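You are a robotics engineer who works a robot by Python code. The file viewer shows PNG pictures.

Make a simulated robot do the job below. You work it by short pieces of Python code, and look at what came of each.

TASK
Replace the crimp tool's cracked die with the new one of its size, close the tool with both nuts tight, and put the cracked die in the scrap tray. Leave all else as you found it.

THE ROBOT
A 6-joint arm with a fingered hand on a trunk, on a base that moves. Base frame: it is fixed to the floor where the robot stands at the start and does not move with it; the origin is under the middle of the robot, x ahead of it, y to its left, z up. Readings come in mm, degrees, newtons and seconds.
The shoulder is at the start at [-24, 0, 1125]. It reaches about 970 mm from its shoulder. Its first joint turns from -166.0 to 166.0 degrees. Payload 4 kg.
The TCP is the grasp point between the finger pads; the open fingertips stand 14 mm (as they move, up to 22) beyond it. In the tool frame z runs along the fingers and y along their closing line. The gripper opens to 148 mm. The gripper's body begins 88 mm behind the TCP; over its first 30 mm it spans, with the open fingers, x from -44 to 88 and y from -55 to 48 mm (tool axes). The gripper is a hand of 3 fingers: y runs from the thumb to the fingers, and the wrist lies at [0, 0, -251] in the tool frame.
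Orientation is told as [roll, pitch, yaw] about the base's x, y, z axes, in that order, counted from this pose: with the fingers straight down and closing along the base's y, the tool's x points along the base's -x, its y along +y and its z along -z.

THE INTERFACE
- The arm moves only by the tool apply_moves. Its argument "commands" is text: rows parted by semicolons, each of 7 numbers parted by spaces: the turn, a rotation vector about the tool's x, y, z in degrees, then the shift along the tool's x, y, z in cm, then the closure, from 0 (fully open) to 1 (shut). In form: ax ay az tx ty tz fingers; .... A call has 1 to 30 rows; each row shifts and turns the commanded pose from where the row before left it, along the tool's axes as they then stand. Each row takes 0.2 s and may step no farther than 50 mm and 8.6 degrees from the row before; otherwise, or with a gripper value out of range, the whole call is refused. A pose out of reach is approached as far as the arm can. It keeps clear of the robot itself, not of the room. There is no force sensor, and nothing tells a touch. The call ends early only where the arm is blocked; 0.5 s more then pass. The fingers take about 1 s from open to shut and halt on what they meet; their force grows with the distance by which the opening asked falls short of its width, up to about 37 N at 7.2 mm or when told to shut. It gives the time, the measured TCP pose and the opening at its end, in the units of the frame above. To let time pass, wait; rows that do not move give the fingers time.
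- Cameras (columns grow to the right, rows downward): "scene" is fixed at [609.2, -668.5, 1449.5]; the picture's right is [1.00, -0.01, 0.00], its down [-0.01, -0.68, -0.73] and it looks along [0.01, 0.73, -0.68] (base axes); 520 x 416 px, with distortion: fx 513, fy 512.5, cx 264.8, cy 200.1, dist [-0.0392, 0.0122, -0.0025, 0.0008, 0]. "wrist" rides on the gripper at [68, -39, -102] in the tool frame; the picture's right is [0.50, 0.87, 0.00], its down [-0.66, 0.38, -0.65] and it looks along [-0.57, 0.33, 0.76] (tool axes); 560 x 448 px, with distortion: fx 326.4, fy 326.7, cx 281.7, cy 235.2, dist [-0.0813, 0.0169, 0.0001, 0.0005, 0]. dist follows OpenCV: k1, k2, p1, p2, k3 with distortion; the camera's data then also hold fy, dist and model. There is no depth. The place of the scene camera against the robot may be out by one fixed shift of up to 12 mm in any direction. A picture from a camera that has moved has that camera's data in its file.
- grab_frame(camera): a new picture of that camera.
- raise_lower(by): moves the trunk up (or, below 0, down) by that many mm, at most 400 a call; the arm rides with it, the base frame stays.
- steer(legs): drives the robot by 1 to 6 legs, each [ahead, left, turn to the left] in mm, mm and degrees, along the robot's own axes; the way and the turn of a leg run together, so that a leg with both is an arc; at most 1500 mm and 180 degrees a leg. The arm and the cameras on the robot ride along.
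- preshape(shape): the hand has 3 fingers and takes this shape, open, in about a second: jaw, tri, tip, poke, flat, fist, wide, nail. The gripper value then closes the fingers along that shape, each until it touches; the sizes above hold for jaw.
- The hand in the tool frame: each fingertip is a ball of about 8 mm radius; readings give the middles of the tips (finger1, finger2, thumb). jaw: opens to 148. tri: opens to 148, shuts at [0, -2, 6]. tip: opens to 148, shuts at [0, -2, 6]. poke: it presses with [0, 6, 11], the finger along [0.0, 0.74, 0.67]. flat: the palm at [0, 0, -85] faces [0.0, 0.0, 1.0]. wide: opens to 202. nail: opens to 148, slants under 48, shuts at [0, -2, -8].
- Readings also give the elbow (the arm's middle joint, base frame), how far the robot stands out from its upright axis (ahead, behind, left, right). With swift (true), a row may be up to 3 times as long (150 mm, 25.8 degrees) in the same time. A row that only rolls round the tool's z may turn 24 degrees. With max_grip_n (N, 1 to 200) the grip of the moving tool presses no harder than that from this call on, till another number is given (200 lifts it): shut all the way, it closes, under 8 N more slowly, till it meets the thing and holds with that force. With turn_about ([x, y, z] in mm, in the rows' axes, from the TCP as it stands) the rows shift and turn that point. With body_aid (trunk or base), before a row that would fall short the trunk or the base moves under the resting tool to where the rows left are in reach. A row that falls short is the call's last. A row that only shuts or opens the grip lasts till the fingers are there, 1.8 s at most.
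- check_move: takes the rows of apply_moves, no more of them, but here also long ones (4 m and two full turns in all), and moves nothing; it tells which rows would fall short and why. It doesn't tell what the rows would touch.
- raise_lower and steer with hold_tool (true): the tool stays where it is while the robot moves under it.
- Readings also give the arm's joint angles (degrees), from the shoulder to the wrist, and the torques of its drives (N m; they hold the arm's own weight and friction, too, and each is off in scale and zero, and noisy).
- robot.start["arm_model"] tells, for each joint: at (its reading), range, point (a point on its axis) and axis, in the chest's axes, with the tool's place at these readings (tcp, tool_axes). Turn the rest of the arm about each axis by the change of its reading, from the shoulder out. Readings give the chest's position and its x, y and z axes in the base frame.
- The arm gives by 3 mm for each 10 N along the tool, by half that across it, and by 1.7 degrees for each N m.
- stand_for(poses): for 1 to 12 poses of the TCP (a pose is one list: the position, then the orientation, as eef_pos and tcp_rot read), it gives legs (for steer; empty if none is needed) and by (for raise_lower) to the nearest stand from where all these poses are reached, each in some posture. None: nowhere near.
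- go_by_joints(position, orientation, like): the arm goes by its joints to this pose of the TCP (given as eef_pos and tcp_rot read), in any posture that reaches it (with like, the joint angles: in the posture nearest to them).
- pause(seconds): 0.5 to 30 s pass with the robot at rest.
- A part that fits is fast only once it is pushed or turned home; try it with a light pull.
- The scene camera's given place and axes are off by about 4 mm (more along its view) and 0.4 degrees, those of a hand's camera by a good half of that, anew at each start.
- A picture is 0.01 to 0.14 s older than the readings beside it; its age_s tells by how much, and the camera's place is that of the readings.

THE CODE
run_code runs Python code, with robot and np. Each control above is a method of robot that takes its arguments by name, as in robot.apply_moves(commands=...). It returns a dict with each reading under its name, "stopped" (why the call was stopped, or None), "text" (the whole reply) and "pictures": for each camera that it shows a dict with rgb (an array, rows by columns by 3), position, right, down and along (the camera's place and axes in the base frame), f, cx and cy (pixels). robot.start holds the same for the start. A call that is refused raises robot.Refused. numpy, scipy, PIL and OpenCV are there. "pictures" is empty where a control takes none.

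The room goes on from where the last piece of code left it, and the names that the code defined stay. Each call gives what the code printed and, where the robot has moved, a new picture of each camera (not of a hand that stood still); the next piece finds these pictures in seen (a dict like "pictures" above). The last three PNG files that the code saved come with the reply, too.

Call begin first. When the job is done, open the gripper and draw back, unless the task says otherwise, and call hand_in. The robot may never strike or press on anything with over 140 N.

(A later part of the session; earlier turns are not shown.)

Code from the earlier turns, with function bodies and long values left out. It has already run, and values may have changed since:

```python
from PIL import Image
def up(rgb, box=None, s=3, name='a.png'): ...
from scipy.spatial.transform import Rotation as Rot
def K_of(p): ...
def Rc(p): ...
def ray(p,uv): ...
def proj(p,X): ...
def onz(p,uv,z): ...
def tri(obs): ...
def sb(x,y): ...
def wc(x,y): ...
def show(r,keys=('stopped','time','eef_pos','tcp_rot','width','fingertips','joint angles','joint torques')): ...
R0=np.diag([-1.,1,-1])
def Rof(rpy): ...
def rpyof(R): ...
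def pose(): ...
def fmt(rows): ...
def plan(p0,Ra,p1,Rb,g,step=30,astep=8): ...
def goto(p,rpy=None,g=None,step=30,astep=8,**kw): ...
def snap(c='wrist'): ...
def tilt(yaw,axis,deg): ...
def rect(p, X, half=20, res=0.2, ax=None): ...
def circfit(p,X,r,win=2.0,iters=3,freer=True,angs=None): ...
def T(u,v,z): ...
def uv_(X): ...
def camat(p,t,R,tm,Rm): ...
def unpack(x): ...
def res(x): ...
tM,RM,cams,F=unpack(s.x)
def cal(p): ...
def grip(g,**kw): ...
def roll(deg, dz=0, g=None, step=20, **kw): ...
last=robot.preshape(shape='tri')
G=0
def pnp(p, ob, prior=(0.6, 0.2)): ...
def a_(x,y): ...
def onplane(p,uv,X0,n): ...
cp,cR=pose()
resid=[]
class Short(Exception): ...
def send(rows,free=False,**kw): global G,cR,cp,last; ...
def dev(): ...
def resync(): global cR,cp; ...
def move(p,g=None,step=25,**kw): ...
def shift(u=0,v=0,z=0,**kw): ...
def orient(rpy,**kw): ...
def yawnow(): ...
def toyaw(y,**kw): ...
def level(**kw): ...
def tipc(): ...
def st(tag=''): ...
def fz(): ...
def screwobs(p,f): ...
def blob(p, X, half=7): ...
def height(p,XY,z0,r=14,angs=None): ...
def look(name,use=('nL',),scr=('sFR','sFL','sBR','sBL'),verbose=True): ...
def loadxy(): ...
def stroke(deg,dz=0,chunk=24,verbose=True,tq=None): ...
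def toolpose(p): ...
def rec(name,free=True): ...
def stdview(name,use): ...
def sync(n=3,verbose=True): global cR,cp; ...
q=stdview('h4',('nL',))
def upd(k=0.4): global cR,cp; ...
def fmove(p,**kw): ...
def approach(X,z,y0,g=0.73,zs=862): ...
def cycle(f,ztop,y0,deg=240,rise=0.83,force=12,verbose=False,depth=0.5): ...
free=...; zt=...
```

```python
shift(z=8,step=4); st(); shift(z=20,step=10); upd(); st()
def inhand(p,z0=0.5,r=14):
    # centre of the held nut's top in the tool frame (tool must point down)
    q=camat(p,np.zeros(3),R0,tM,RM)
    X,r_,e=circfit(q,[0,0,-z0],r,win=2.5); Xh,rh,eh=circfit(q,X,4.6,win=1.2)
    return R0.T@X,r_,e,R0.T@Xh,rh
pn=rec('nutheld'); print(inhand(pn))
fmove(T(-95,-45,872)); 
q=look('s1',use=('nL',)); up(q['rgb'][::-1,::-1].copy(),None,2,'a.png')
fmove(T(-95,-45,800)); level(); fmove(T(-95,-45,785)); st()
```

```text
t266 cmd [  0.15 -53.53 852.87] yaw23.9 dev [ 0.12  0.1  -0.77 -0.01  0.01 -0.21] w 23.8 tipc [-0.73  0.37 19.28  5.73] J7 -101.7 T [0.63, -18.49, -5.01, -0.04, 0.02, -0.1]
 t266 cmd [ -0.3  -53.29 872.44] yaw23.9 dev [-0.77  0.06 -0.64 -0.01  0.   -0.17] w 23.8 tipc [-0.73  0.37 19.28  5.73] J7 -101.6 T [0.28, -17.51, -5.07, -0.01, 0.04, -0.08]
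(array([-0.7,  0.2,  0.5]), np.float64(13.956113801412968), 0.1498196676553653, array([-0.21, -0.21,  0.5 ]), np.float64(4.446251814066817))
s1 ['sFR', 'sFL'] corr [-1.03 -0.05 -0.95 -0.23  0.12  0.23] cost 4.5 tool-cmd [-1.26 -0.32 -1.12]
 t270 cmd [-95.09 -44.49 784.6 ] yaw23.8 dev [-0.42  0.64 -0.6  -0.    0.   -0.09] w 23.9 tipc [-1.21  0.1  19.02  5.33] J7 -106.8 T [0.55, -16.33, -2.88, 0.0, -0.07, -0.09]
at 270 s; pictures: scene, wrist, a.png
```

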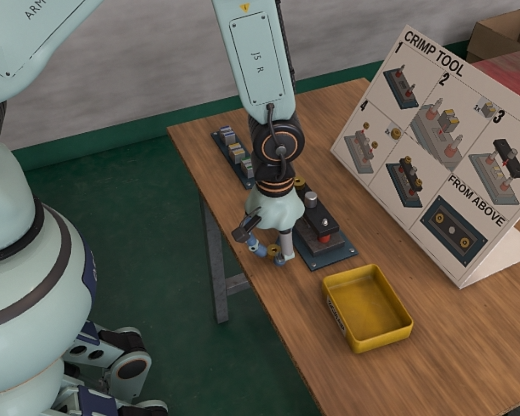

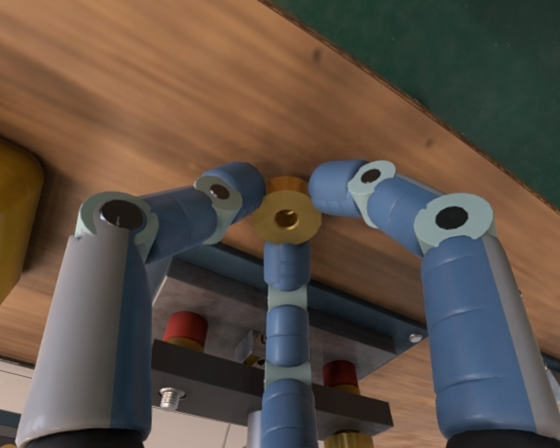

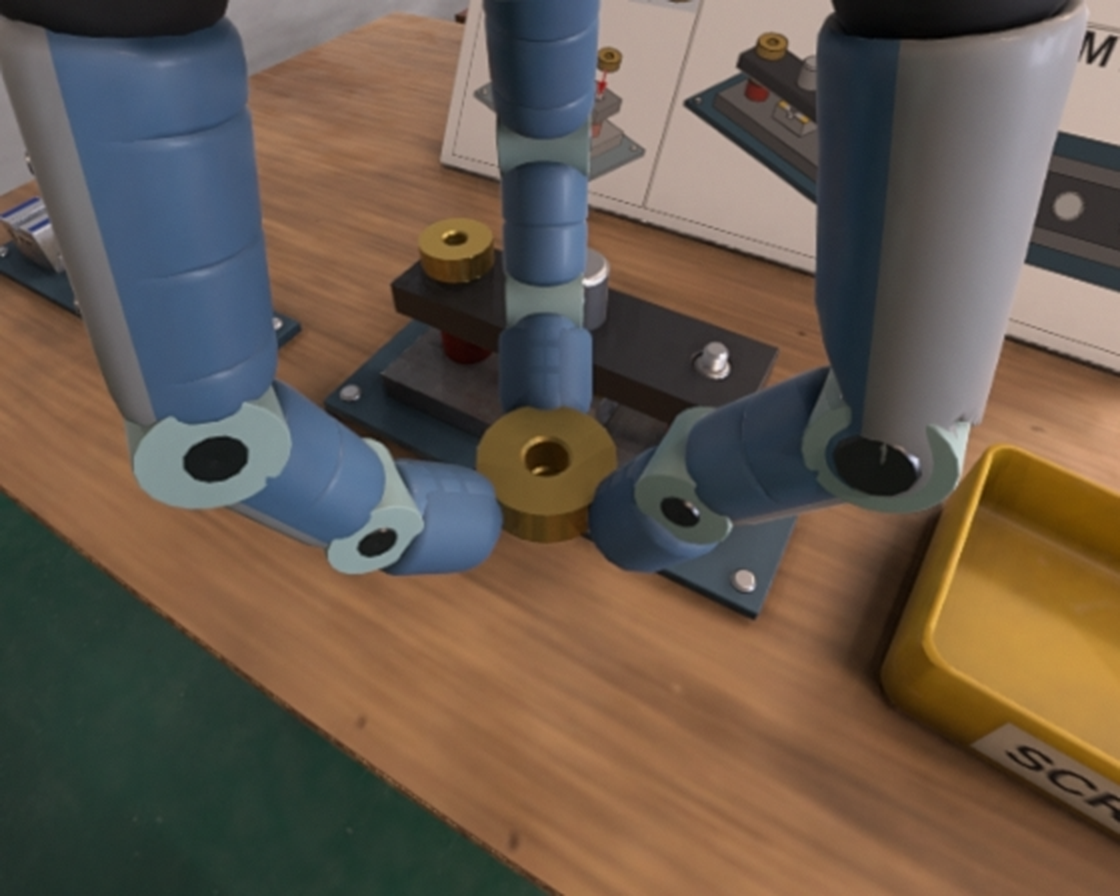

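```python
def down_until(zmin,step=1.0,thr=2.0,verbose=False,base=None):
    # go down in steps till the shoulder's torque tells a touch
    hist=[]
    while cp[2]>zmin+1e-6:
        shift(z=-min(step,cp[2]-zmin)); t=fz()
        if verbose: st()
        b=base if base is not None else (np.median(hist[:4]) if len(hist)>=2 else None)
        hist.append(t)
        if b is not None and t-b>thr:
            st('touch %.1f'%(t-b)); return True
    st('no touch'); print(np.array(hist)); return False
down_until(768,1.0,1.6,True)
```

```text
t270 cmd [-95.09 -44.49 783.6 ] yaw23.8 dev [-0.22  0.64  0.4  -0.    0.   -0.09] w 23.9 tipc [-1.21  0.1  19.02  5.33] J7 -106.8 T [-0.09, -16.2, -2.4, 0.04, -0.12, -0.11]
 t271 cmd [-95.09 -44.49 782.6 ] yaw23.8 dev [-0.42  0.84  0.1  -0.    0.   -0.09] w 23.9 tipc [-1.21  0.1  19.02  5.33] J7 -107.0 T [0.54, -16.75, -2.85, -0.01, -0.08, -0.12]
 t271 cmd [-95.09 -44.49 781.6 ] yaw23.8 dev [-0.32  0.74  1.2  -0.    0.   -0.09] w 23.9 tipc [-1.21  0.1  19.02  5.33] J7 -107.0 T [0.29, -17.14, -2.74, -0.03, -0.06, -0.07]
 t271 cmd [-95.09 -44.49 780.6 ] yaw23.8 dev [ 0.88  0.74  1.6  -0.    0.   -0.09] w 23.9 tipc [-1.21  0.1  19.02  5.33] J7 -107.0 T [0.24, -16.83, -2.71, 0.03, -0.08, -0.09]
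 t272 cmd [-95.09 -44.49 779.6 ] yaw23.8 dev [-0.22 -0.56  0.7  -0.    0.   -0.09] w 23.9 tipc [-1.21  0.1  19.02  5.33] J7 -107.2 T [-0.24, -16.92, -2.4, -0.1, 0.03, -0.06]
 t272 cmd [-95.09 -44.49 778.6 ] yaw23.8 dev [ 0.18  0.84  0.5  -0.    0.   -0.09] w 23.9 tipc [-1.21  0.1  19.02  5.33] J7 -107.3 T [0.21, -16.88, -2.83, 0.03, -0.1, -0.1]
 t273 cmd [-95.09 -44.49 777.6 ] yaw23.8 dev [-0.72 -0.36  0.2  -0.    0.   -0.09] w 23.9 tipc [-1.21  0.1  19.02  5.33] J7 -107.4 T [0.24, -16.87, -2.7, 0.03, -0.1, -0.1]
 t273 cmd [-95.09 -44.49 776.6 ] yaw23.8 dev [-0.42  0.44  0.8  -0.    0.   -0.09] w 23.4 tipc [-1.55  0.35 19.3   5.8 ] J7 -107.4 T [0.22, -16.84, -2.63, 0.01, -0.08, -0.11]
 t274 cmd [-95.09 -44.49 775.6 ] yaw23.8 dev [ 0.28  0.74  0.5  -0.    0.   -0.09] w 23.5 tipc [-1.15  0.12 19.04  5.73] J7 -107.5 T [0.23, -16.89, -2.64, 0.0, -0.09, -0.1]
 t274 cmd [-95.09 -44.49 774.6 ] yaw23.8 dev [-0.32 -1.06  1.8  -0.    0.   -0.09] w 23.5 tipc [-1.15  0.12 19.04  5.73] J7 -107.5 T [0.21, -16.82, -2.41, -0.12, -0.13, -0.03]
 t274 cmd [-95.09 -44.49 773.6 ] yaw23.8 dev [-0.32 -1.06  2.7  -0.    0.   -0.09] w 23.5 tipc [-1.15  0.12 19.04  5.73] J7 -107.5 T [0.29, -15.29, -2.44, 0.03, -0.18, -0.1]
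 t275 cmd [-95.09 -44.49 772.6 ] yaw23.8 dev [-0.22 -1.16  3.4   0.04 -0.09 -0.09] w 23.4 tipc [-1.21  0.16 19.09  5.77] J7 -107.5 T [0.13, -14.28, -2.18, 0.01, -0.19, -0.12]
touch 2.5 t275 cmd [-95.09 -44.49 772.6 ] yaw23.8 dev [-0.22 -1.16  3.4   0.04 -0.09 -0.09] w 23.4 tipc [-1.21  0.16 19.09  5.77] J7 -107.5 T [0.13, -14.28, -2.18, 0.01, -0.19, -0.12]
at 275 s; pictures: scene, wrist
```

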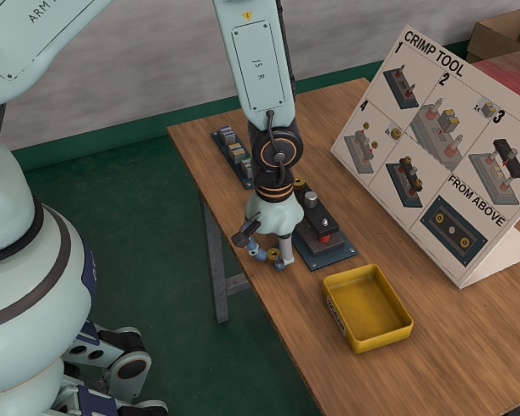

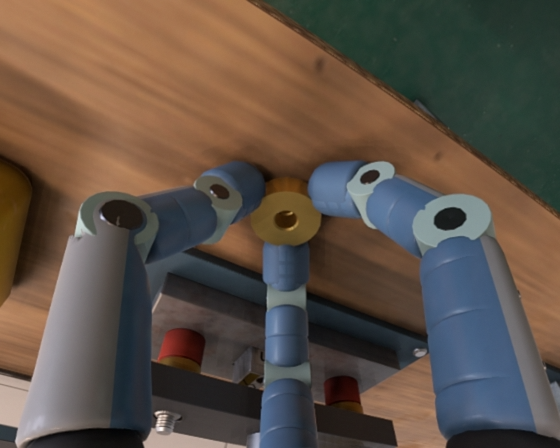

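```python
shift(z=2.5); grip(0.73); st(); nutA=cp.copy()
shift(z=30); upd(); fmove([*cp[:2],865]); sync(3)
approach(F['nL'],835.6,-156.15); st('down')
grip(1.0,max_grip_n=18); st('grip')
for i in range(6):
    if not stroke(5,0): break
```

```text
t276 cmd [-95.09 -44.49 775.1 ] yaw23.8 dev [-0.22 -1.16  1.4  -0.    0.   -0.09] w 40.4 tipc [-0.45  0.3  27.7   6.  ] J7 -107.5 T [0.19, -16.54, -2.37, -0.04, -0.07, -0.04]
sync [-0.2  -0.81  0.67 -0.    0.   -0.05]
down t286 cmd [  0.05  52.98 835.32] yaw-156.0 dev [-0.02  0.92 -0.42 -0.05  0.01  0.16] w 40.1 tipc [-0.45  0.3  27.7   6.  ] J7 93.4 T [-0.33, -18.67, -4.78, -0.01, -0.12, -0.05]
grip t287 cmd [  0.05  52.98 835.32] yaw-156.0 dev [-0.42  0.72 -0.42 -0.09  0.1   0.16] w 26.1 tipc [ 0.14  2.78 19.14  4.77] J7 93.3 T [0.0, -19.43, -6.01, -0.05, -0.62, -0.09]
 t288 cmd [  0.05  52.98 835.32] yaw-151.0 dev [-0.82 -0.08  0.38 -0.15  0.17 -0.04] w 26.0 tipc [ 0.08  2.51 18.86  4.7 ] J7 88.5 T [0.72, -20.27, -6.58, -0.07, -0.64, -0.03]
 t288 cmd [  0.05  52.98 835.32] yaw-146.0 dev [-0.62  0.12  0.88  0.22 -0.07 -0.04] w 24.6 tipc [-0.93  2.44 18.75  4.57] J7 82.8 T [0.45, -20.51, -6.61, -0.18, -0.45, -0.16]
 t289 cmd [  0.05  52.98 835.32] yaw-141.0 dev [-0.92  0.72 -0.42  0.24  0.08 -0.04] w 24.9 tipc [-1.41  2.06 18.36  4.93] J7 77.9 T [0.44, -20.53, -6.64, -0.29, -0.58, -0.21]
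 t290 cmd [  0.05  52.98 835.32] yaw-136.0 dev [-1.62 -1.68 -0.72  0.02  0.31 -0.24] w 25.0 tipc [ 1.62  2.52 19.04  5.  ] J7 72.9 T [0.23, -20.96, -7.34, -0.23, -1.37, -0.2]
 t290 cmd [  0.05  52.98 835.32] yaw-131.0 dev [-1.12 -1.18 -0.82  0.01  0.02 -0.34] w 25.0 tipc [-0.27  2.59 18.92  4.93] J7 68.4 T [-0.35, -21.38, -7.83, -0.27, -1.55, -0.16]
 t291 cmd [  0.05  52.98 835.32] yaw-126.0 dev [-1.72  0.42  0.58 -0.1   0.21 -0.34] w 25.0 tipc [-0.22  2.37 18.7   5.13] J7 63.6 T [-0.16, -21.52, -8.49, -0.19, -1.35, -0.23]
at 291 s; pictures: scene, wrist
```

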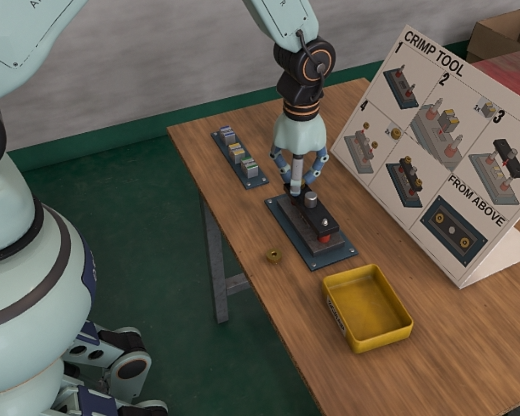

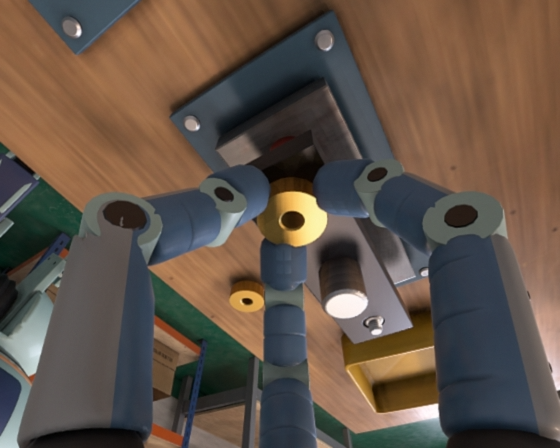

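```python
grip(0.73); st('open')
def centre(ztop,r=14,it=1):
    global cp
    for i in range(it):
        p=rec('ctr'); z0=cp[2]-ztop
        X,r_,e,_,_=inhand(p,z0,r); d=cR@np.array([X[0],X[1],0]); print('centre',X,'r %.2f e %.2f'%(r_,e))
        if e<0.25 and abs(r_-r)<0.6 and np.linalg.norm(d)<4:
            if np.linalg.norm(d)>0.3: move(cp+d)
        else: return False
    return True
approach(F['nL'],835.6,-156.15); centre(835,it=2); st('down')
grip(1.0,max_grip_n=12); st('grip')
ok=stroke(240,0.8)
grip(0.73)
q=stdview('h5',()); print(height(q,F['nL'],835.5))
up(q['rgb'][::-1,::-1].copy(),(80,150,480,400),3,'a.png')
```

```text
open t292 cmd [  0.05  52.98 835.32] yaw-126.0 dev [ 0.78 -0.58  1.38  0.06  0.1  -0.34] w 41.0 tipc [-0.63 -0.62 27.38  5.8 ] J7 63.3 T [-0.33, -18.03, -4.19, -0.03, -0.08, -0.06]
centre [0.37 1.69 0.6 ] r 14.04 e 0.05
centre [-1.13  0.1   0.6 ] r 14.18 e 0.05
down t298 cmd [ -0.6   50.53 835.6 ] yaw-156.0 dev [ 0.78  0.53  0.1   0.05 -0.2   0.1 ] w 41.5 tipc [-0.27 -0.35 27.55  5.57] J7 93.2 T [-0.4, -18.61, -4.19, -0.05, -0.14, -0.06]
grip t299 cmd [ -0.6   50.53 835.6 ] yaw-156.0 dev [ 0.78  0.43  0.2   0.05 -0.2   0.1 ] w 24.4 tipc [-0.3  -0.55 20.05  5.63] J7 93.2 T [-0.15, -17.93, -4.38, 0.01, -0.23, -0.09]
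 t300 cmd [ -0.6   50.53 835.68] yaw-132.0 dev [-1.02  0.03 -1.38  0.06 -0.    0.11] w 24.4 tipc [ 0.62  0.11 18.95  5.03] J7 68.7 T [-0.41, -18.94, -5.04, -0.02, -0.38, -0.06]
 t301 cmd [ -0.6   50.53 835.76] yaw-108.0 dev [-1.12 -0.07 -1.06  0.01 -0.02  0.1 ] w 24.4 tipc [ 0.48 -0.31 19.29  5.57] J7 44.8 T [-0.28, -18.99, -4.88, -0.17, -0.17, -0.15]
 t302 cmd [ -0.6   50.53 835.84] yaw-84.0 dev [ 0.78 -0.47 -0.54 -0.03  0.2   0.21] w 24.2 tipc [ 1.16  0.11 19.71  5.43] J7 20.6 T [-1.11, -18.71, -5.39, 0.25, -0.26, -0.09]
 t303 cmd [ -0.6   50.53 835.92] yaw-60.0 dev [ 0.38 -0.47 -0.82  0.01  0.34  0.11] w 24.6 tipc [ 1.9  -0.37 19.26  5.2 ] J7 -3.6 T [-0.76, -18.08, -5.03, 0.03, -0.08, -0.06]
 t304 cmd [ -0.6   50.53 836.  ] yaw-36.0 dev [ 0.58 -0.17 -0.9   0.03  0.28  0.01] w 26.0 tipc [ 0.25 -0.29 19.32  5.3 ] J7 -27.4 T [-2.02, -18.3, -5.08, 0.25, -0.32, -0.08]
 t306 cmd [ -0.6   50.53 836.08] yaw-12.0 dev [ 0.98  0.23 -0.78 -0.01  0.3   0.21] w 25.1 tipc [ 0.24  0.04 19.14  5.47] J7 -51.5 T [-1.63, -18.29, -4.62, 0.18, -0.05, -0.05]
 t307 cmd [ -0.6   50.53 836.16] yaw12.0 dev [ 0.98  0.23 -0.66  0.13 -0.07  0.01] w 25.0 tipc [ 1.58  0.06 19.49  5.47] J7 -75.1 T [-0.68, -17.79, -3.34, 0.07, 0.31, -0.07]
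 t308 cmd [ -0.6   50.53 836.24] yaw36.0 dev [ 0.98  0.13 -0.64  0.03  0.12  0.41] w 24.4 tipc [ 0.49  0.02 19.42  5.67] J7 -99.9 T [0.74, -17.65, -3.52, -0.24, 0.45, -0.08]
 t309 cmd [ -0.6   50.53 836.32] yaw60.0 dev [ 0.68  1.23 -0.02  0.2   0.19  0.01] w 24.2 tipc [ 0.9   1.24 19.06  5.4 ] J7 -123.9 T [-0.43, -17.84, -2.72, -0.25, 0.49, -0.05]
 t310 cmd [ -0.6   50.53 836.4 ] yaw84.0 dev [ 0.38  1.43  0.   -0.02  0.3   0.01] w 24.2 tipc [ 1.19  1.09 18.92  5.57] J7 -147.2 T [1.3, -17.22, -3.25, -0.39, 0.48, -0.13]
h5 ['sFR', 'sFL'] corr [-0.08  0.35 -0.34  0.04 -0.01  0.2 ] cost 1.1 tool-cmd [ 0.15  0.46 -0.56]
(np.float64(836.3957286256257), array([ 0.07, -0.06]), np.float64(14.095227979352645), 0.05855962022342612)
at 315 s; pictures: scene, wrist, a.png
```

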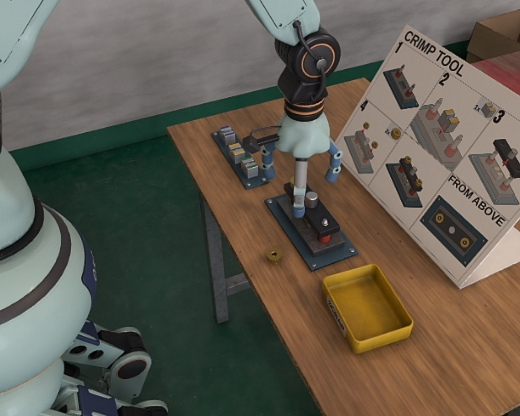

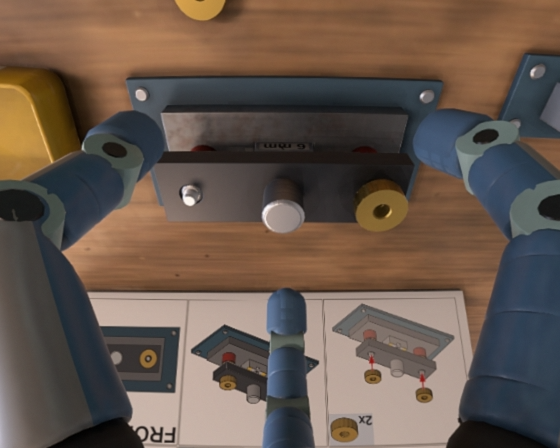

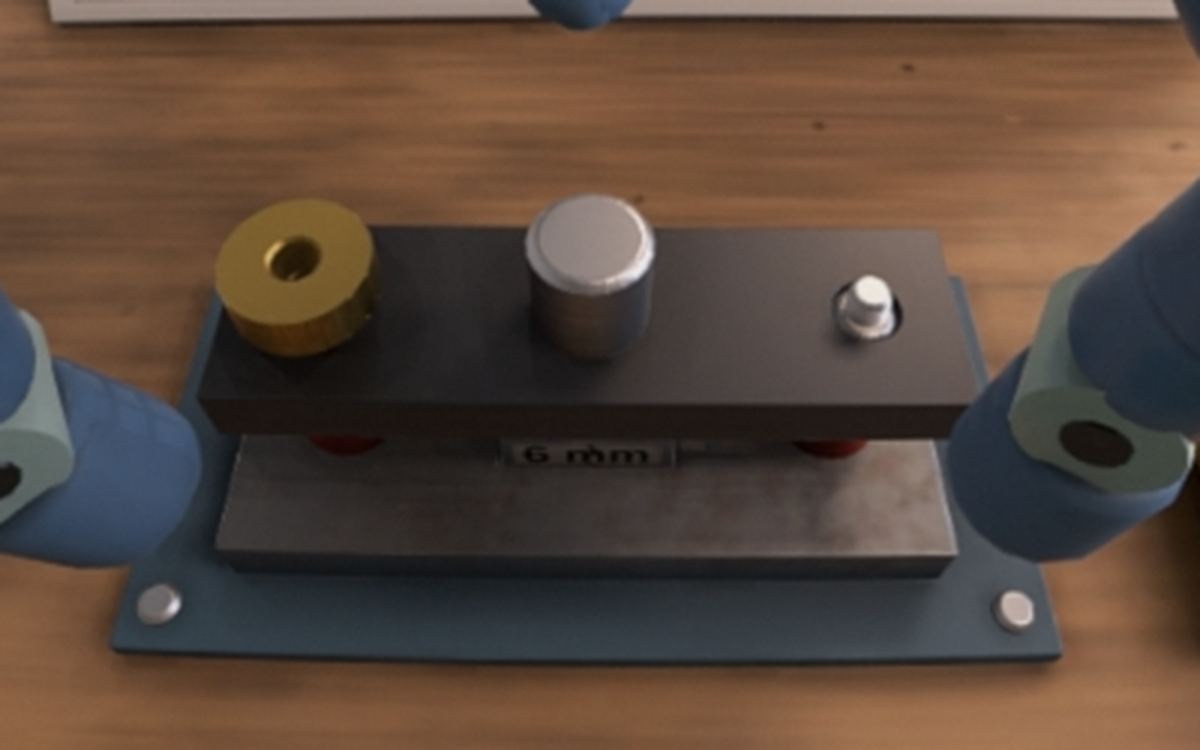

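```python
zt=836.0; free=False
for k in range(8):
    ab=cycle('nL',zt,-156.15); zt+=0.83
    print(k,zt,ab)
    if ab is None: break
    if ab[0]<1.8 and ab[1]>1.8: free=True; break
    shift(z=-3.5); grip(0.73)
print(free)
```

```text
down t322 cmd [  0.38  52.44 836.42] yaw-156.2 dev [ 0.76  0.38 -0.12 -0.04 -0.01  0.05] w 40.5 tipc [ 0.49  0.24 27.64  5.93] J7 93.5 T [-0.21, -18.37, -4.12, -0.05, -0.14, -0.06]
end t332 cmd [  0.38  52.44 837.25] yaw83.8 dev [ 1.06 -0.72 -1.65  0.04 -0.07  0.05] w 25.0 tipc [ 0.22  0.91 18.41  4.87] J7 -146.8 T [-3.2, -17.64, -4.37, 0.48, 0.27, -0.09]
pull t332 cmd [  0.38  52.44 840.75] yaw83.8 dev [ 0.76 -1.92 -3.25  0.04 -0.07  0.05] w 25.0 tipc [ 0.22  0.91 18.41  4.87] J7 -146.8 T [-3.06, -21.05, -4.22, 0.6, 0.61, -0.08]
0 836.83 (3.4, 1.9)
down t339 cmd [  0.36  52.4  837.36] yaw-156.0 dev [0.76 0.32 0.04 0.06 0.17 0.16] w 41.0 tipc [-0.38 -0.31 27.99  5.9 ] J7 92.4 T [0.25, -17.83, -4.61, 0.01, -0.14, -0.12]
end t349 cmd [  0.37  52.4  838.19] yaw84.0 dev [ 0.35 -1.87 -1.39 -0.31 -0.4  -0.14] w 25.5 tipc [-0.1   0.41 18.91  4.93] J7 -146.3 T [-3.27, -17.57, -5.65, 0.48, -0.64, -0.08]
pull t349 cmd [  0.37  52.4  841.69] yaw84.0 dev [-0.15 -1.67 -4.19 -0.3  -0.3  -0.14] w 25.4 tipc [-0.1   0.41 18.91  4.93] J7 -146.4 T [-1.96, -21.08, -6.56, 0.43, -0.57, -0.13]
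1 837.6600000000001 (3.5, 0.7)
down t357 cmd [ -0.46  52.42 837.94] yaw-156.0 dev [-0.38 -0.16 -0.34  0.07  0.07  0.11] w 39.5 tipc [ 0.07  0.55 28.05  5.7 ] J7 92.4 T [-0.17, -18.6, -4.43, -0.01, -0.11, -0.08]
end t366 cmd [ -0.46  52.42 838.77] yaw84.0 dev [ 1.72 -1.15 -0.37  0.11 -0.33 -0.09] w 22.9 tipc [ 0.38  1.6  19.1   5.4 ] J7 -146.8 T [-2.16, -16.53, -2.25, 0.31, 0.67, -0.13]
pull t366 cmd [ -0.46  52.42 842.27] yaw84.0 dev [ 3.42 -0.95 -2.37  0.12 -0.23 -0.09] w 22.3 tipc [ 0.52  1.69 19.19  5.83] J7 -146.8 T [-1.68, -19.74, -3.94, 0.37, 0.72, -0.15]
2 838.4900000000001 (3.2, 1.5)
down t374 cmd [  0.41  52.51 838.87] yaw-156.2 dev [ 0.76  0.5  -0.17 -0.1   0.03  0.01] w 41.7 tipc [ 1.02 -0.15 28.17  5.3 ] J7 93.7 T [-0.05, -18.42, -4.6, -0.01, -0.14, -0.11]
end t383 cmd [  0.41  52.52 839.7 ] yaw83.8 dev [-0.54 -1.8   1.2  -0.03 -0.47  0.21] w 24.4 tipc [-0.31  1.56 19.16  4.67] J7 -146.3 T [-3.7, -18.43, -4.48, 0.61, -0.22, -0.06]
pull t384 cmd [  0.41  52.52 843.2 ] yaw83.8 dev [ 0.36 -1.2  -3.   -0.11 -0.26  0.11] w 24.4 tipc [-0.34  0.47 19.57  4.7 ] J7 -146.3 T [-3.76, -20.85, -5.94, 0.83, -0.23, -0.15]
3 839.3200000000002 (2.4, -0.7)
down t392 cmd [ -0.46  52.81 839.33] yaw-156.2 dev [-0.62  0.38 -0.73  0.02 -0.05  0.03] w 40.8 tipc [ 0.54  1.06 28.27  6.27] J7 93.6 T [-0.07, -18.67, -4.2, -0.02, 0.0, -0.06]
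end t401 cmd [ -0.46  52.81 840.16] yaw83.8 dev [ 1.48  0.48  0.74  0.07 -0.07  0.43] w 23.6 tipc [ 1.36  1.28 19.45  5.67] J7 -146.8 T [-3.11, -17.38, -2.9, 0.57, 0.47, -0.01]
pull t402 cmd [ -0.46  52.81 843.66] yaw83.8 dev [-0.92  2.18 -1.06 -0.04 -0.15  0.33] w 23.2 tipc [ 0.45  3.3  19.1   5.6 ] J7 -146.7 T [-0.28, -18.34, -4.38, 0.06, -0.04, -0.03]
4 840.1500000000002 (1.0, 1.7)
down t409 cmd [ -0.42  52.71 840.15] yaw-156.1 dev [-0.5   0.26 -0.75  0.    0.09  0.06] w 40.2 tipc [ 0.45  0.26 28.46  6.  ] J7 92.9 T [0.4, -18.3, -4.04, -0.04, -0.1, -0.07]
end t419 cmd [ -0.42  52.71 840.98] yaw83.9 dev [ 0.4  -1.64 -1.88 -0.09 -0.02  0.16] w 23.5 tipc [ 0.35 -0.77 18.94  5.93] J7 -146.9 T [-3.62, -18.26, -5.89, 0.71, -0.58, -0.09]
pull t419 cmd [ -0.42  52.71 844.48] yaw83.9 dev [-0.    2.06 -1.38  0.   -0.03  0.06] w 24.2 tipc [-0.83 -1.48 19.13  5.5 ] J7 -146.7 T [-0.27, -18.44, -4.56, 0.05, -0.15, -0.03]
5 840.9800000000002 (0.2, 4.0)
True
at 419 s; pictures: scene, wrist
```

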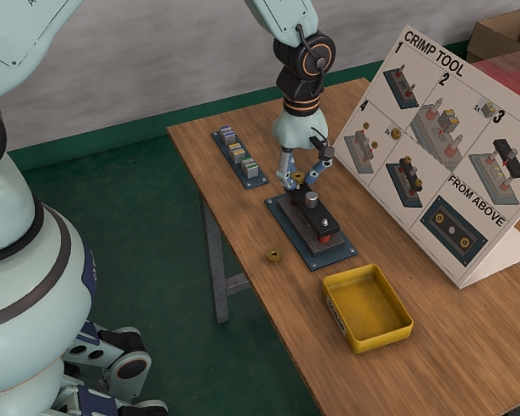

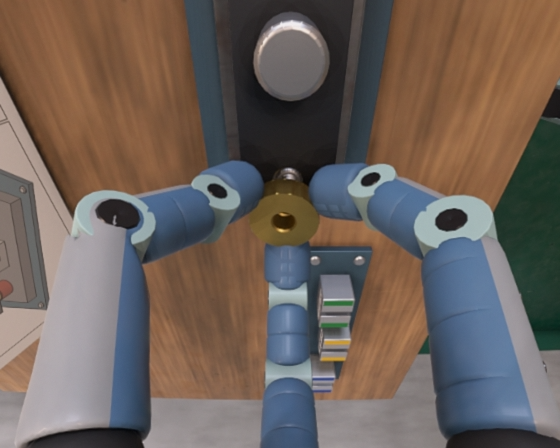

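```python
shift(z=8,step=4); shift(z=20,step=10); upd(0.7); toyaw(23.85); upd()
pn2=rec('nutheld2'); print(inhand(pn2,-1))
up(np.hstack([q['rgb'][140:300,200:380] for q in (pn,pn2)]),None,3.5,'a.png')
fmove(T(-95,45,872)); fmove(T(-95,45,800)); level(); fmove(T(-95,45,784)); st()
down_until(770,1.0,1.6)
```

```text
(array([-0.71, -0.21, -1.  ]), np.float64(13.769363329828213), 0.14137892971185687, array([-0.23, -0.64, -1.  ]), np.float64(4.3952981195946546))
 t426 cmd [-94.31  44.5  784.24] yaw23.9 dev [ 1.25 -0.27  0.36  0.03 -0.07  0.06] w 23.4 tipc [-1.57 -0.76 19.29  6.47] J7 -86.8 T [-0.19, -16.91, -2.82, -0.04, 0.04, -0.05]
touch 1.8 t431 cmd [-94.31  44.5  773.24] yaw23.9 dev [ 0.05 -1.27  1.96  0.12 -0.03  0.06] w 23.3 tipc [-1.65 -0.8  19.25  6.3 ] J7 -87.0 T [0.03, -15.05, -1.76, 0.02, -0.12, -0.11]
at 431 s; pictures: scene, wrist, a.png
```

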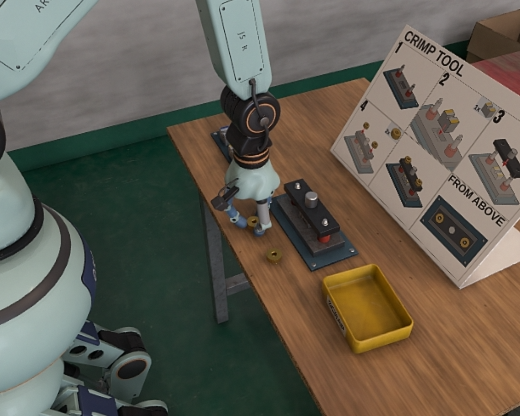

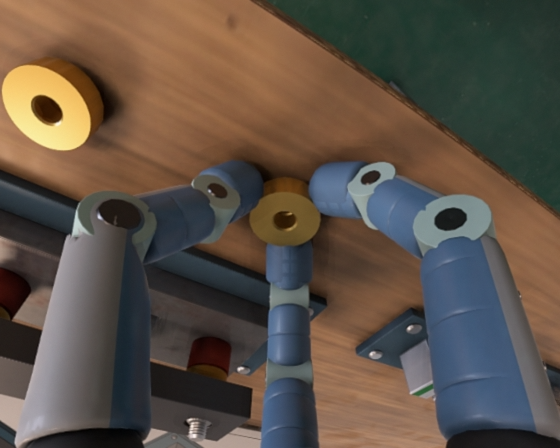

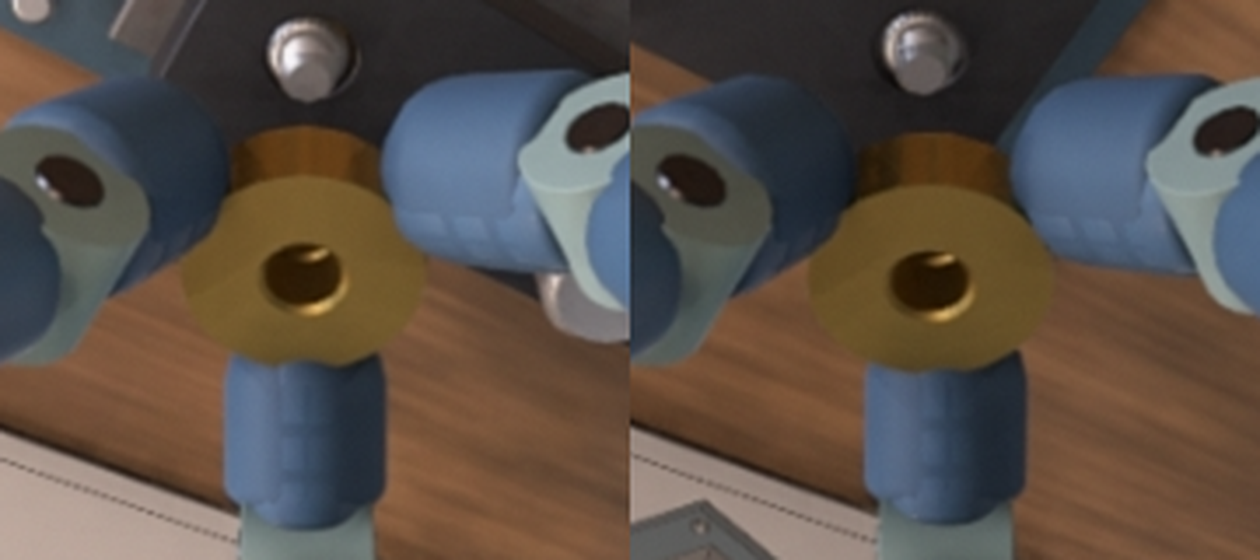

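```python
shift(z=2); grip(0.73); nutB=cp.copy()
shift(z=30); upd(0.6); fmove([*cp[:2],875]); sync(3); grip(0.0)
ims=[]
for nm,pos,y in (('b0',T(-10,0,875),-6.15),('b1',T(0,10,875),83.85),('b2',T(0,-10,875),-96.15),('b3',T(10,0,875),-186.15)):
    toyaw(y); upd(); fmove(pos); level(); q=look(nm,use=()); ims.append(q['rgb'])
Image.fromarray(np.vstack([np.hstack(ims[:2]),np.hstack(ims[2:4])])).save('a.png')
up(np.vstack([rect(cams[n],T(0,0,821),(80,25),0.125) for n in('b1','b2')]),None,1,'b.png')
```

```text
sync [-1.02  0.93 -0.03  0.   -0.01  0.03]
b0 ['sFR', 'sFL'] corr [-0.04  0.54  0.03  0.12  0.01  0.11] cost 0.8 tool-cmd [0.01 0.54 0.25]
b1 ['sFL', 'sBL'] corr [-0.17  0.56  0.49  0.18  0.09 -0.04] cost 1.5 tool-cmd [0.04 0.39 0.57]
b2 ['sFR', 'sBR'] corr [-0.33  0.01 -0.27  0.04  0.08 -0.06] cost 0.6 tool-cmd [-0.46 -0.05  0.02]
b3 ['sBR', 'sBL'] corr [-0.38  0.96 -0.06  0.24  0.1  -0.06] cost 2.5 tool-cmd [-0.49  0.89 -0.03]
at 448 s; pictures: scene, wrist, a.png, b.png
```

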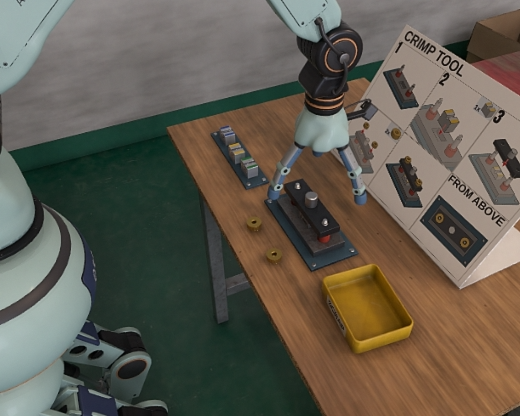

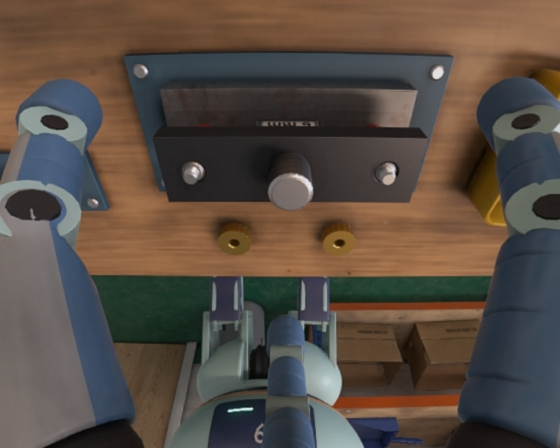

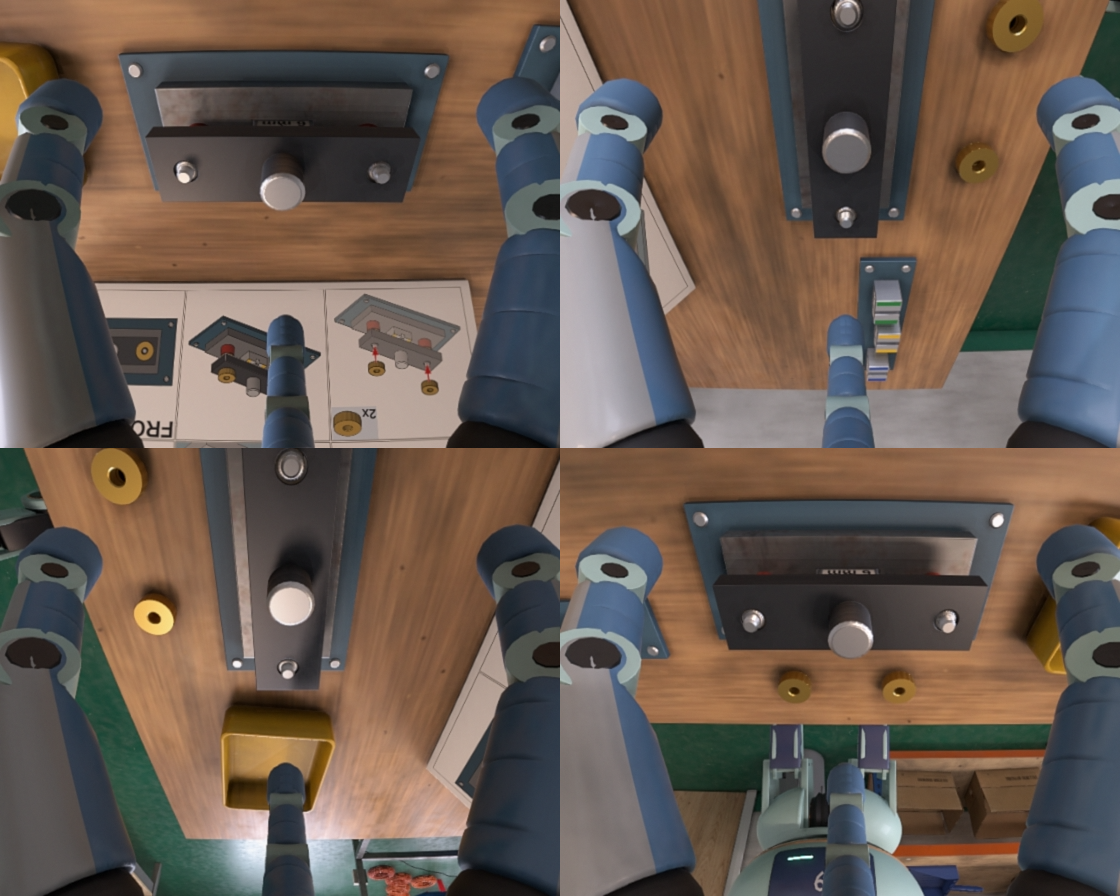

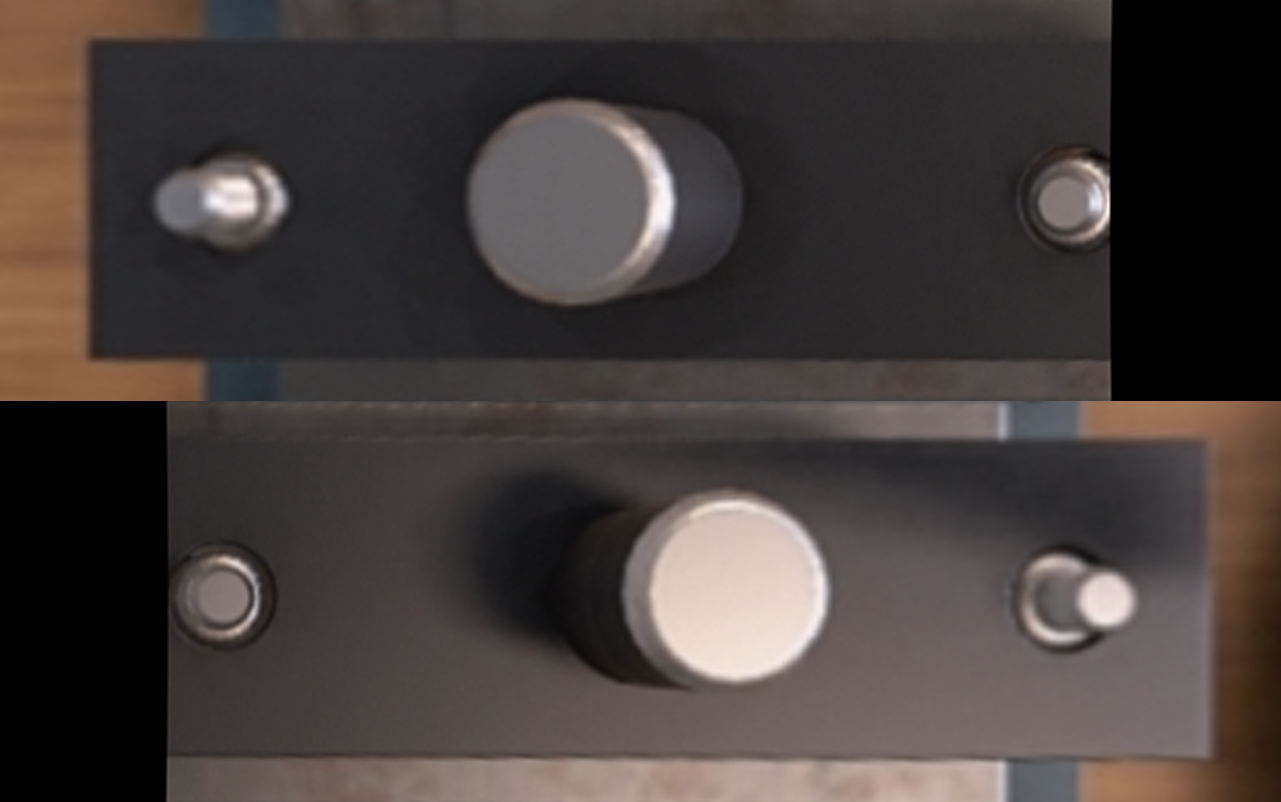

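```python
KN=T(0,-0.6,0)
approach(KN,837.0,-96.15,g=0.76); centre(841.5,r=11); st('down')
grip(1.0,max_grip_n=18); st('grip'); t0=fz()
for i in range(8):
    shift(z=3 if i<4 else 5); st()
    if t0-fz()>9: break
pb=rec('barheld')
```

```text
centre [ 0.34  0.13 -4.62] r 11.00 e 0.06
down t455 cmd [  0.1    0.04 836.88] yaw-96.0 dev [-0.67  0.12  0.12 -0.   -0.04  0.02] w 35.0 tipc [ 0.61  0.02 25.32  5.8 ] J7 25.4 T [0.09, -17.64, -4.62, -0.01, -0.14, -0.06]
grip t456 cmd [  0.1    0.04 836.88] yaw-96.0 dev [-0.97  0.22 -0.58 -0.   -0.04  0.02] w 16.2 tipc [-1.67  0.74 15.41  6.07] J7 25.4 T [0.04, -17.59, -5.24, -0.04, -0.51, -0.05]
 t457 cmd [  0.1    0.04 839.88] yaw-96.0 dev [-1.17  0.22 -2.78  0.01  0.06  0.02] w 15.0 tipc [-1.12  1.1  15.73  5.53] J7 25.4 T [0.35, -21.17, -6.56, -0.03, -0.3, -0.11]
 t458 cmd [  0.1    0.04 842.88] yaw-96.0 dev [-0.27  0.42 -1.98  0.01  0.06  0.02] w 14.9 tipc [-1.12  1.1  15.73  5.53] J7 25.4 T [0.18, -21.92, -6.43, 0.0, -0.25, -0.08]
 t458 cmd [  0.1    0.04 845.88] yaw-96.0 dev [-0.47  0.32 -2.88  0.01  0.06  0.02] w 14.9 tipc [-1.12  1.1  15.73  5.53] J7 25.4 T [0.09, -22.49, -6.57, -0.06, -0.36, -0.05]
 t459 cmd [  0.1    0.04 848.88] yaw-96.0 dev [ 0.63  0.12 -1.28  0.01  0.06  0.02] w 14.9 tipc [-1.12  1.1  15.73  5.53] J7 25.4 T [-0.18, -22.09, -7.09, -0.01, -0.24, -0.05]
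 t460 cmd [  0.1    0.04 853.88] yaw-96.0 dev [-0.07  0.62 -0.38  0.01  0.06  0.02] w 14.9 tipc [-1.12  1.1  15.73  5.53] J7 25.4 T [0.14, -21.62, -6.9, -0.03, -0.22, -0.04]
 t460 cmd [  0.1    0.04 858.88] yaw-96.0 dev [-0.37  0.42  0.12 -0.   -0.04  0.02] w 14.9 tipc [-1.12  1.1  15.73  5.53] J7 25.5 T [0.23, -20.8, -6.69, 0.04, -0.11, -0.08]
 t460 cmd [  0.1    0.04 863.88] yaw-96.0 dev [ 0.93  0.02 -0.28 -0.   -0.04  0.02] w 14.9 tipc [-1.12  1.1  15.73  5.53] J7 25.5 T [-0.06, -20.87, -6.13, -0.03, 0.02, -0.06]
 t461 cmd [  0.1    0.04 868.88] yaw-96.0 dev [ 0.73  0.82  0.42 -0.   -0.04  0.02] w 15.1 tipc [-1.54  1.35 16.01  5.4 ] J7 25.5 T [0.08, -20.52, -6.37, -0.02, 0.02, -0.05]
at 461 s; pictures: scene, wrist
```

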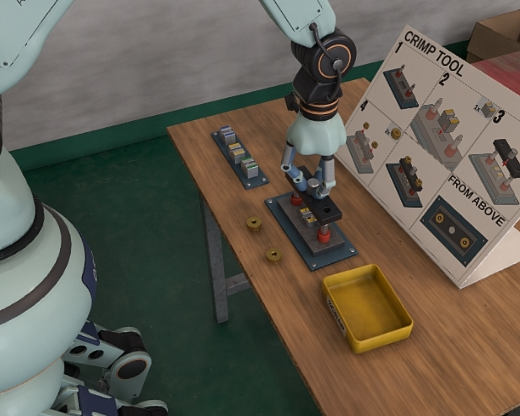

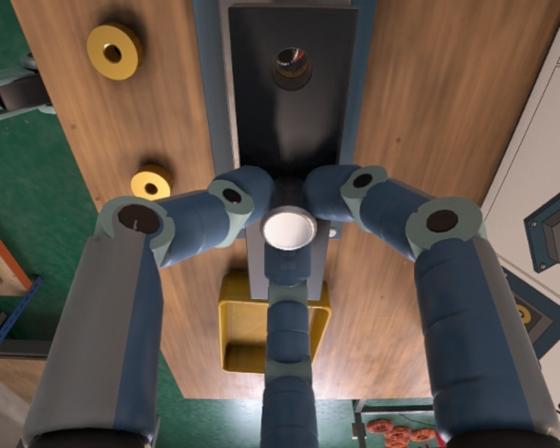

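```python
shift(z=15,step=8); s=snap('scene'); up(s['rgb'],(255,150,375,280),8,'a.png')
move(T(55,215,884),step=15); upd(); move(T(55,215,810),step=12); upd(); st()
down_until(780,1.5,4.0,True)
```

```text
t467 cmd [ 55.   215.27 809.76] yaw-96.0 dev [-0.16  0.37 -0.36  0.01 -0.03  0.01] w 15.5 tipc [-1.26  0.97 15.61  5.77] J7 51.6 T [-1.08, -25.39, -6.66, -0.01, -0.14, -0.07]
 t468 cmd [ 55.   215.27 808.26] yaw-96.0 dev [ 1.04 -0.73 -1.06  0.01 -0.03  0.01] w 15.5 tipc [-1.26  0.97 15.61  5.77] J7 51.6 T [-1.28, -25.27, -6.93, 0.01, -0.06, -0.08]
 t468 cmd [ 55.   215.27 806.76] yaw-96.0 dev [-1.06  0.97 -1.36  0.01 -0.03  0.01] w 15.4 tipc [-1.26  0.97 15.61  5.77] J7 51.7 T [-1.17, -25.18, -6.95, 0.02, -0.03, -0.09]
 t469 cmd [ 55.   215.27 805.26] yaw-96.0 dev [-0.96 -0.13 -0.46  0.01 -0.03  0.01] w 15.5 tipc [-1.26  0.97 15.61  5.77] J7 51.7 T [-1.17, -25.47, -6.62, -0.02, -0.11, -0.06]
 t470 cmd [ 55.   215.27 803.76] yaw-96.0 dev [-0.36 -1.83 -0.86  0.01 -0.03  0.01] w 15.5 tipc [-1.26  0.97 15.61  5.77] J7 51.7 T [-1.12, -25.44, -6.59, 0.0, -0.06, -0.06]
 t471 cmd [ 55.   215.27 802.26] yaw-96.0 dev [-0.16  0.07 -0.36  0.01 -0.03  0.01] w 15.5 tipc [-1.26  0.97 15.61  5.77] J7 51.7 T [-1.28, -24.96, -7.01, -0.07, -0.05, -0.02]
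 t471 cmd [ 55.   215.27 800.76] yaw-96.0 dev [-0.26 -0.73  0.54  0.01 -0.03  0.01] w 15.5 tipc [-1.26  0.97 15.61  5.77] J7 51.7 T [-1.01, -23.63, -6.35, -0.05, 0.1, -0.04]
 t472 cmd [ 55.   215.27 799.26] yaw-96.0 dev [-0.16 -1.23  1.74  0.01 -0.03  0.01] w 15.5 tipc [-1.26  0.97 15.61  5.77] J7 51.6 T [-0.43, -21.55, -4.78, -0.14, 0.36, -0.07]
 t473 cmd [ 55.   215.27 797.76] yaw-96.0 dev [-0.06 -1.03  3.04  0.01 -0.03  0.01] w 15.1 tipc [-1.53  1.14 15.8   5.83] J7 51.6 T [-0.71, -20.12, -3.99, -0.06, 0.17, -0.08]
touch 5.2 t473 cmd [ 55.   215.27 797.76] yaw-96.0 dev [-0.06 -1.03  3.04  0.01 -0.03  0.01] w 15.1 tipc [-1.53  1.14 15.8   5.83] J7 51.6 T [-0.71, -20.12, -3.99, -0.06, 0.17, -0.08]
at 473 s; pictures: scene, wrist, a.png
```

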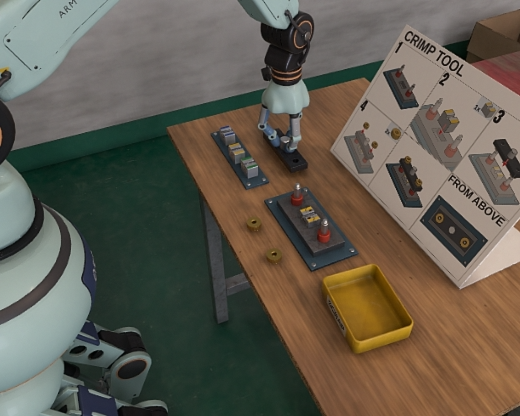

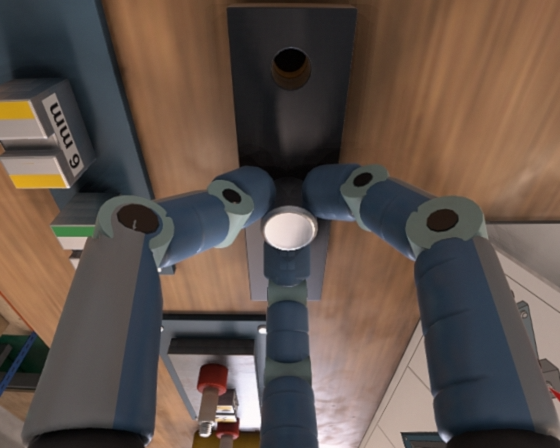

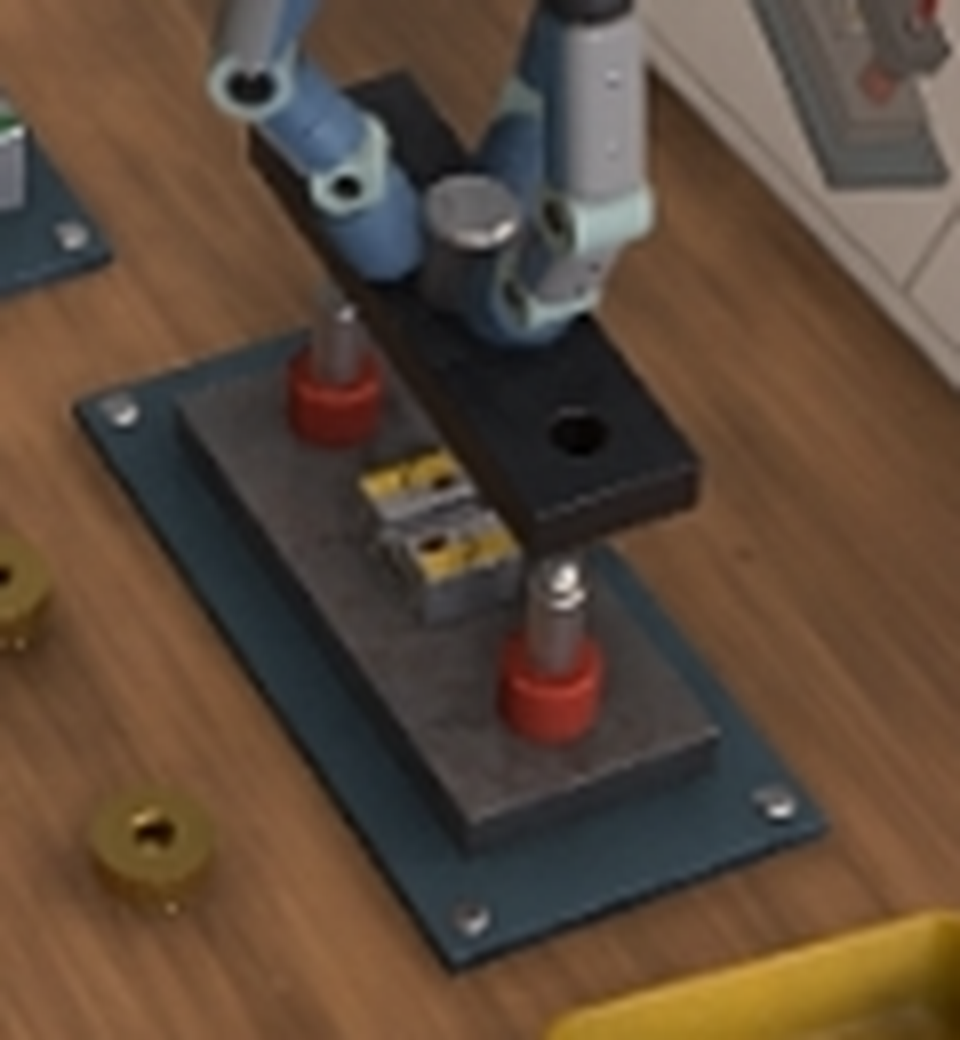

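```python
shift(z=1.5); grip(0.80); st(); p1=rec('bar_rel'); grip(0.74); p2=rec('bar_rel2'); barP=cp.copy()
s=snap('scene'); up(s['rgb'],(240,100,330,190),8,'a.png')
```

```text
t475 cmd [ 55.   215.27 799.26] yaw-96.0 dev [-0.36 -2.03 -0.26  0.01 -0.03  0.01] w 33.8 tipc [-0.07 -0.7  23.1   5.4 ] J7 51.6 T [-1.27, -20.81, -5.16, 0.03, -0.08, -0.06]
at 475 s; pictures: scene, wrist, a.png
```

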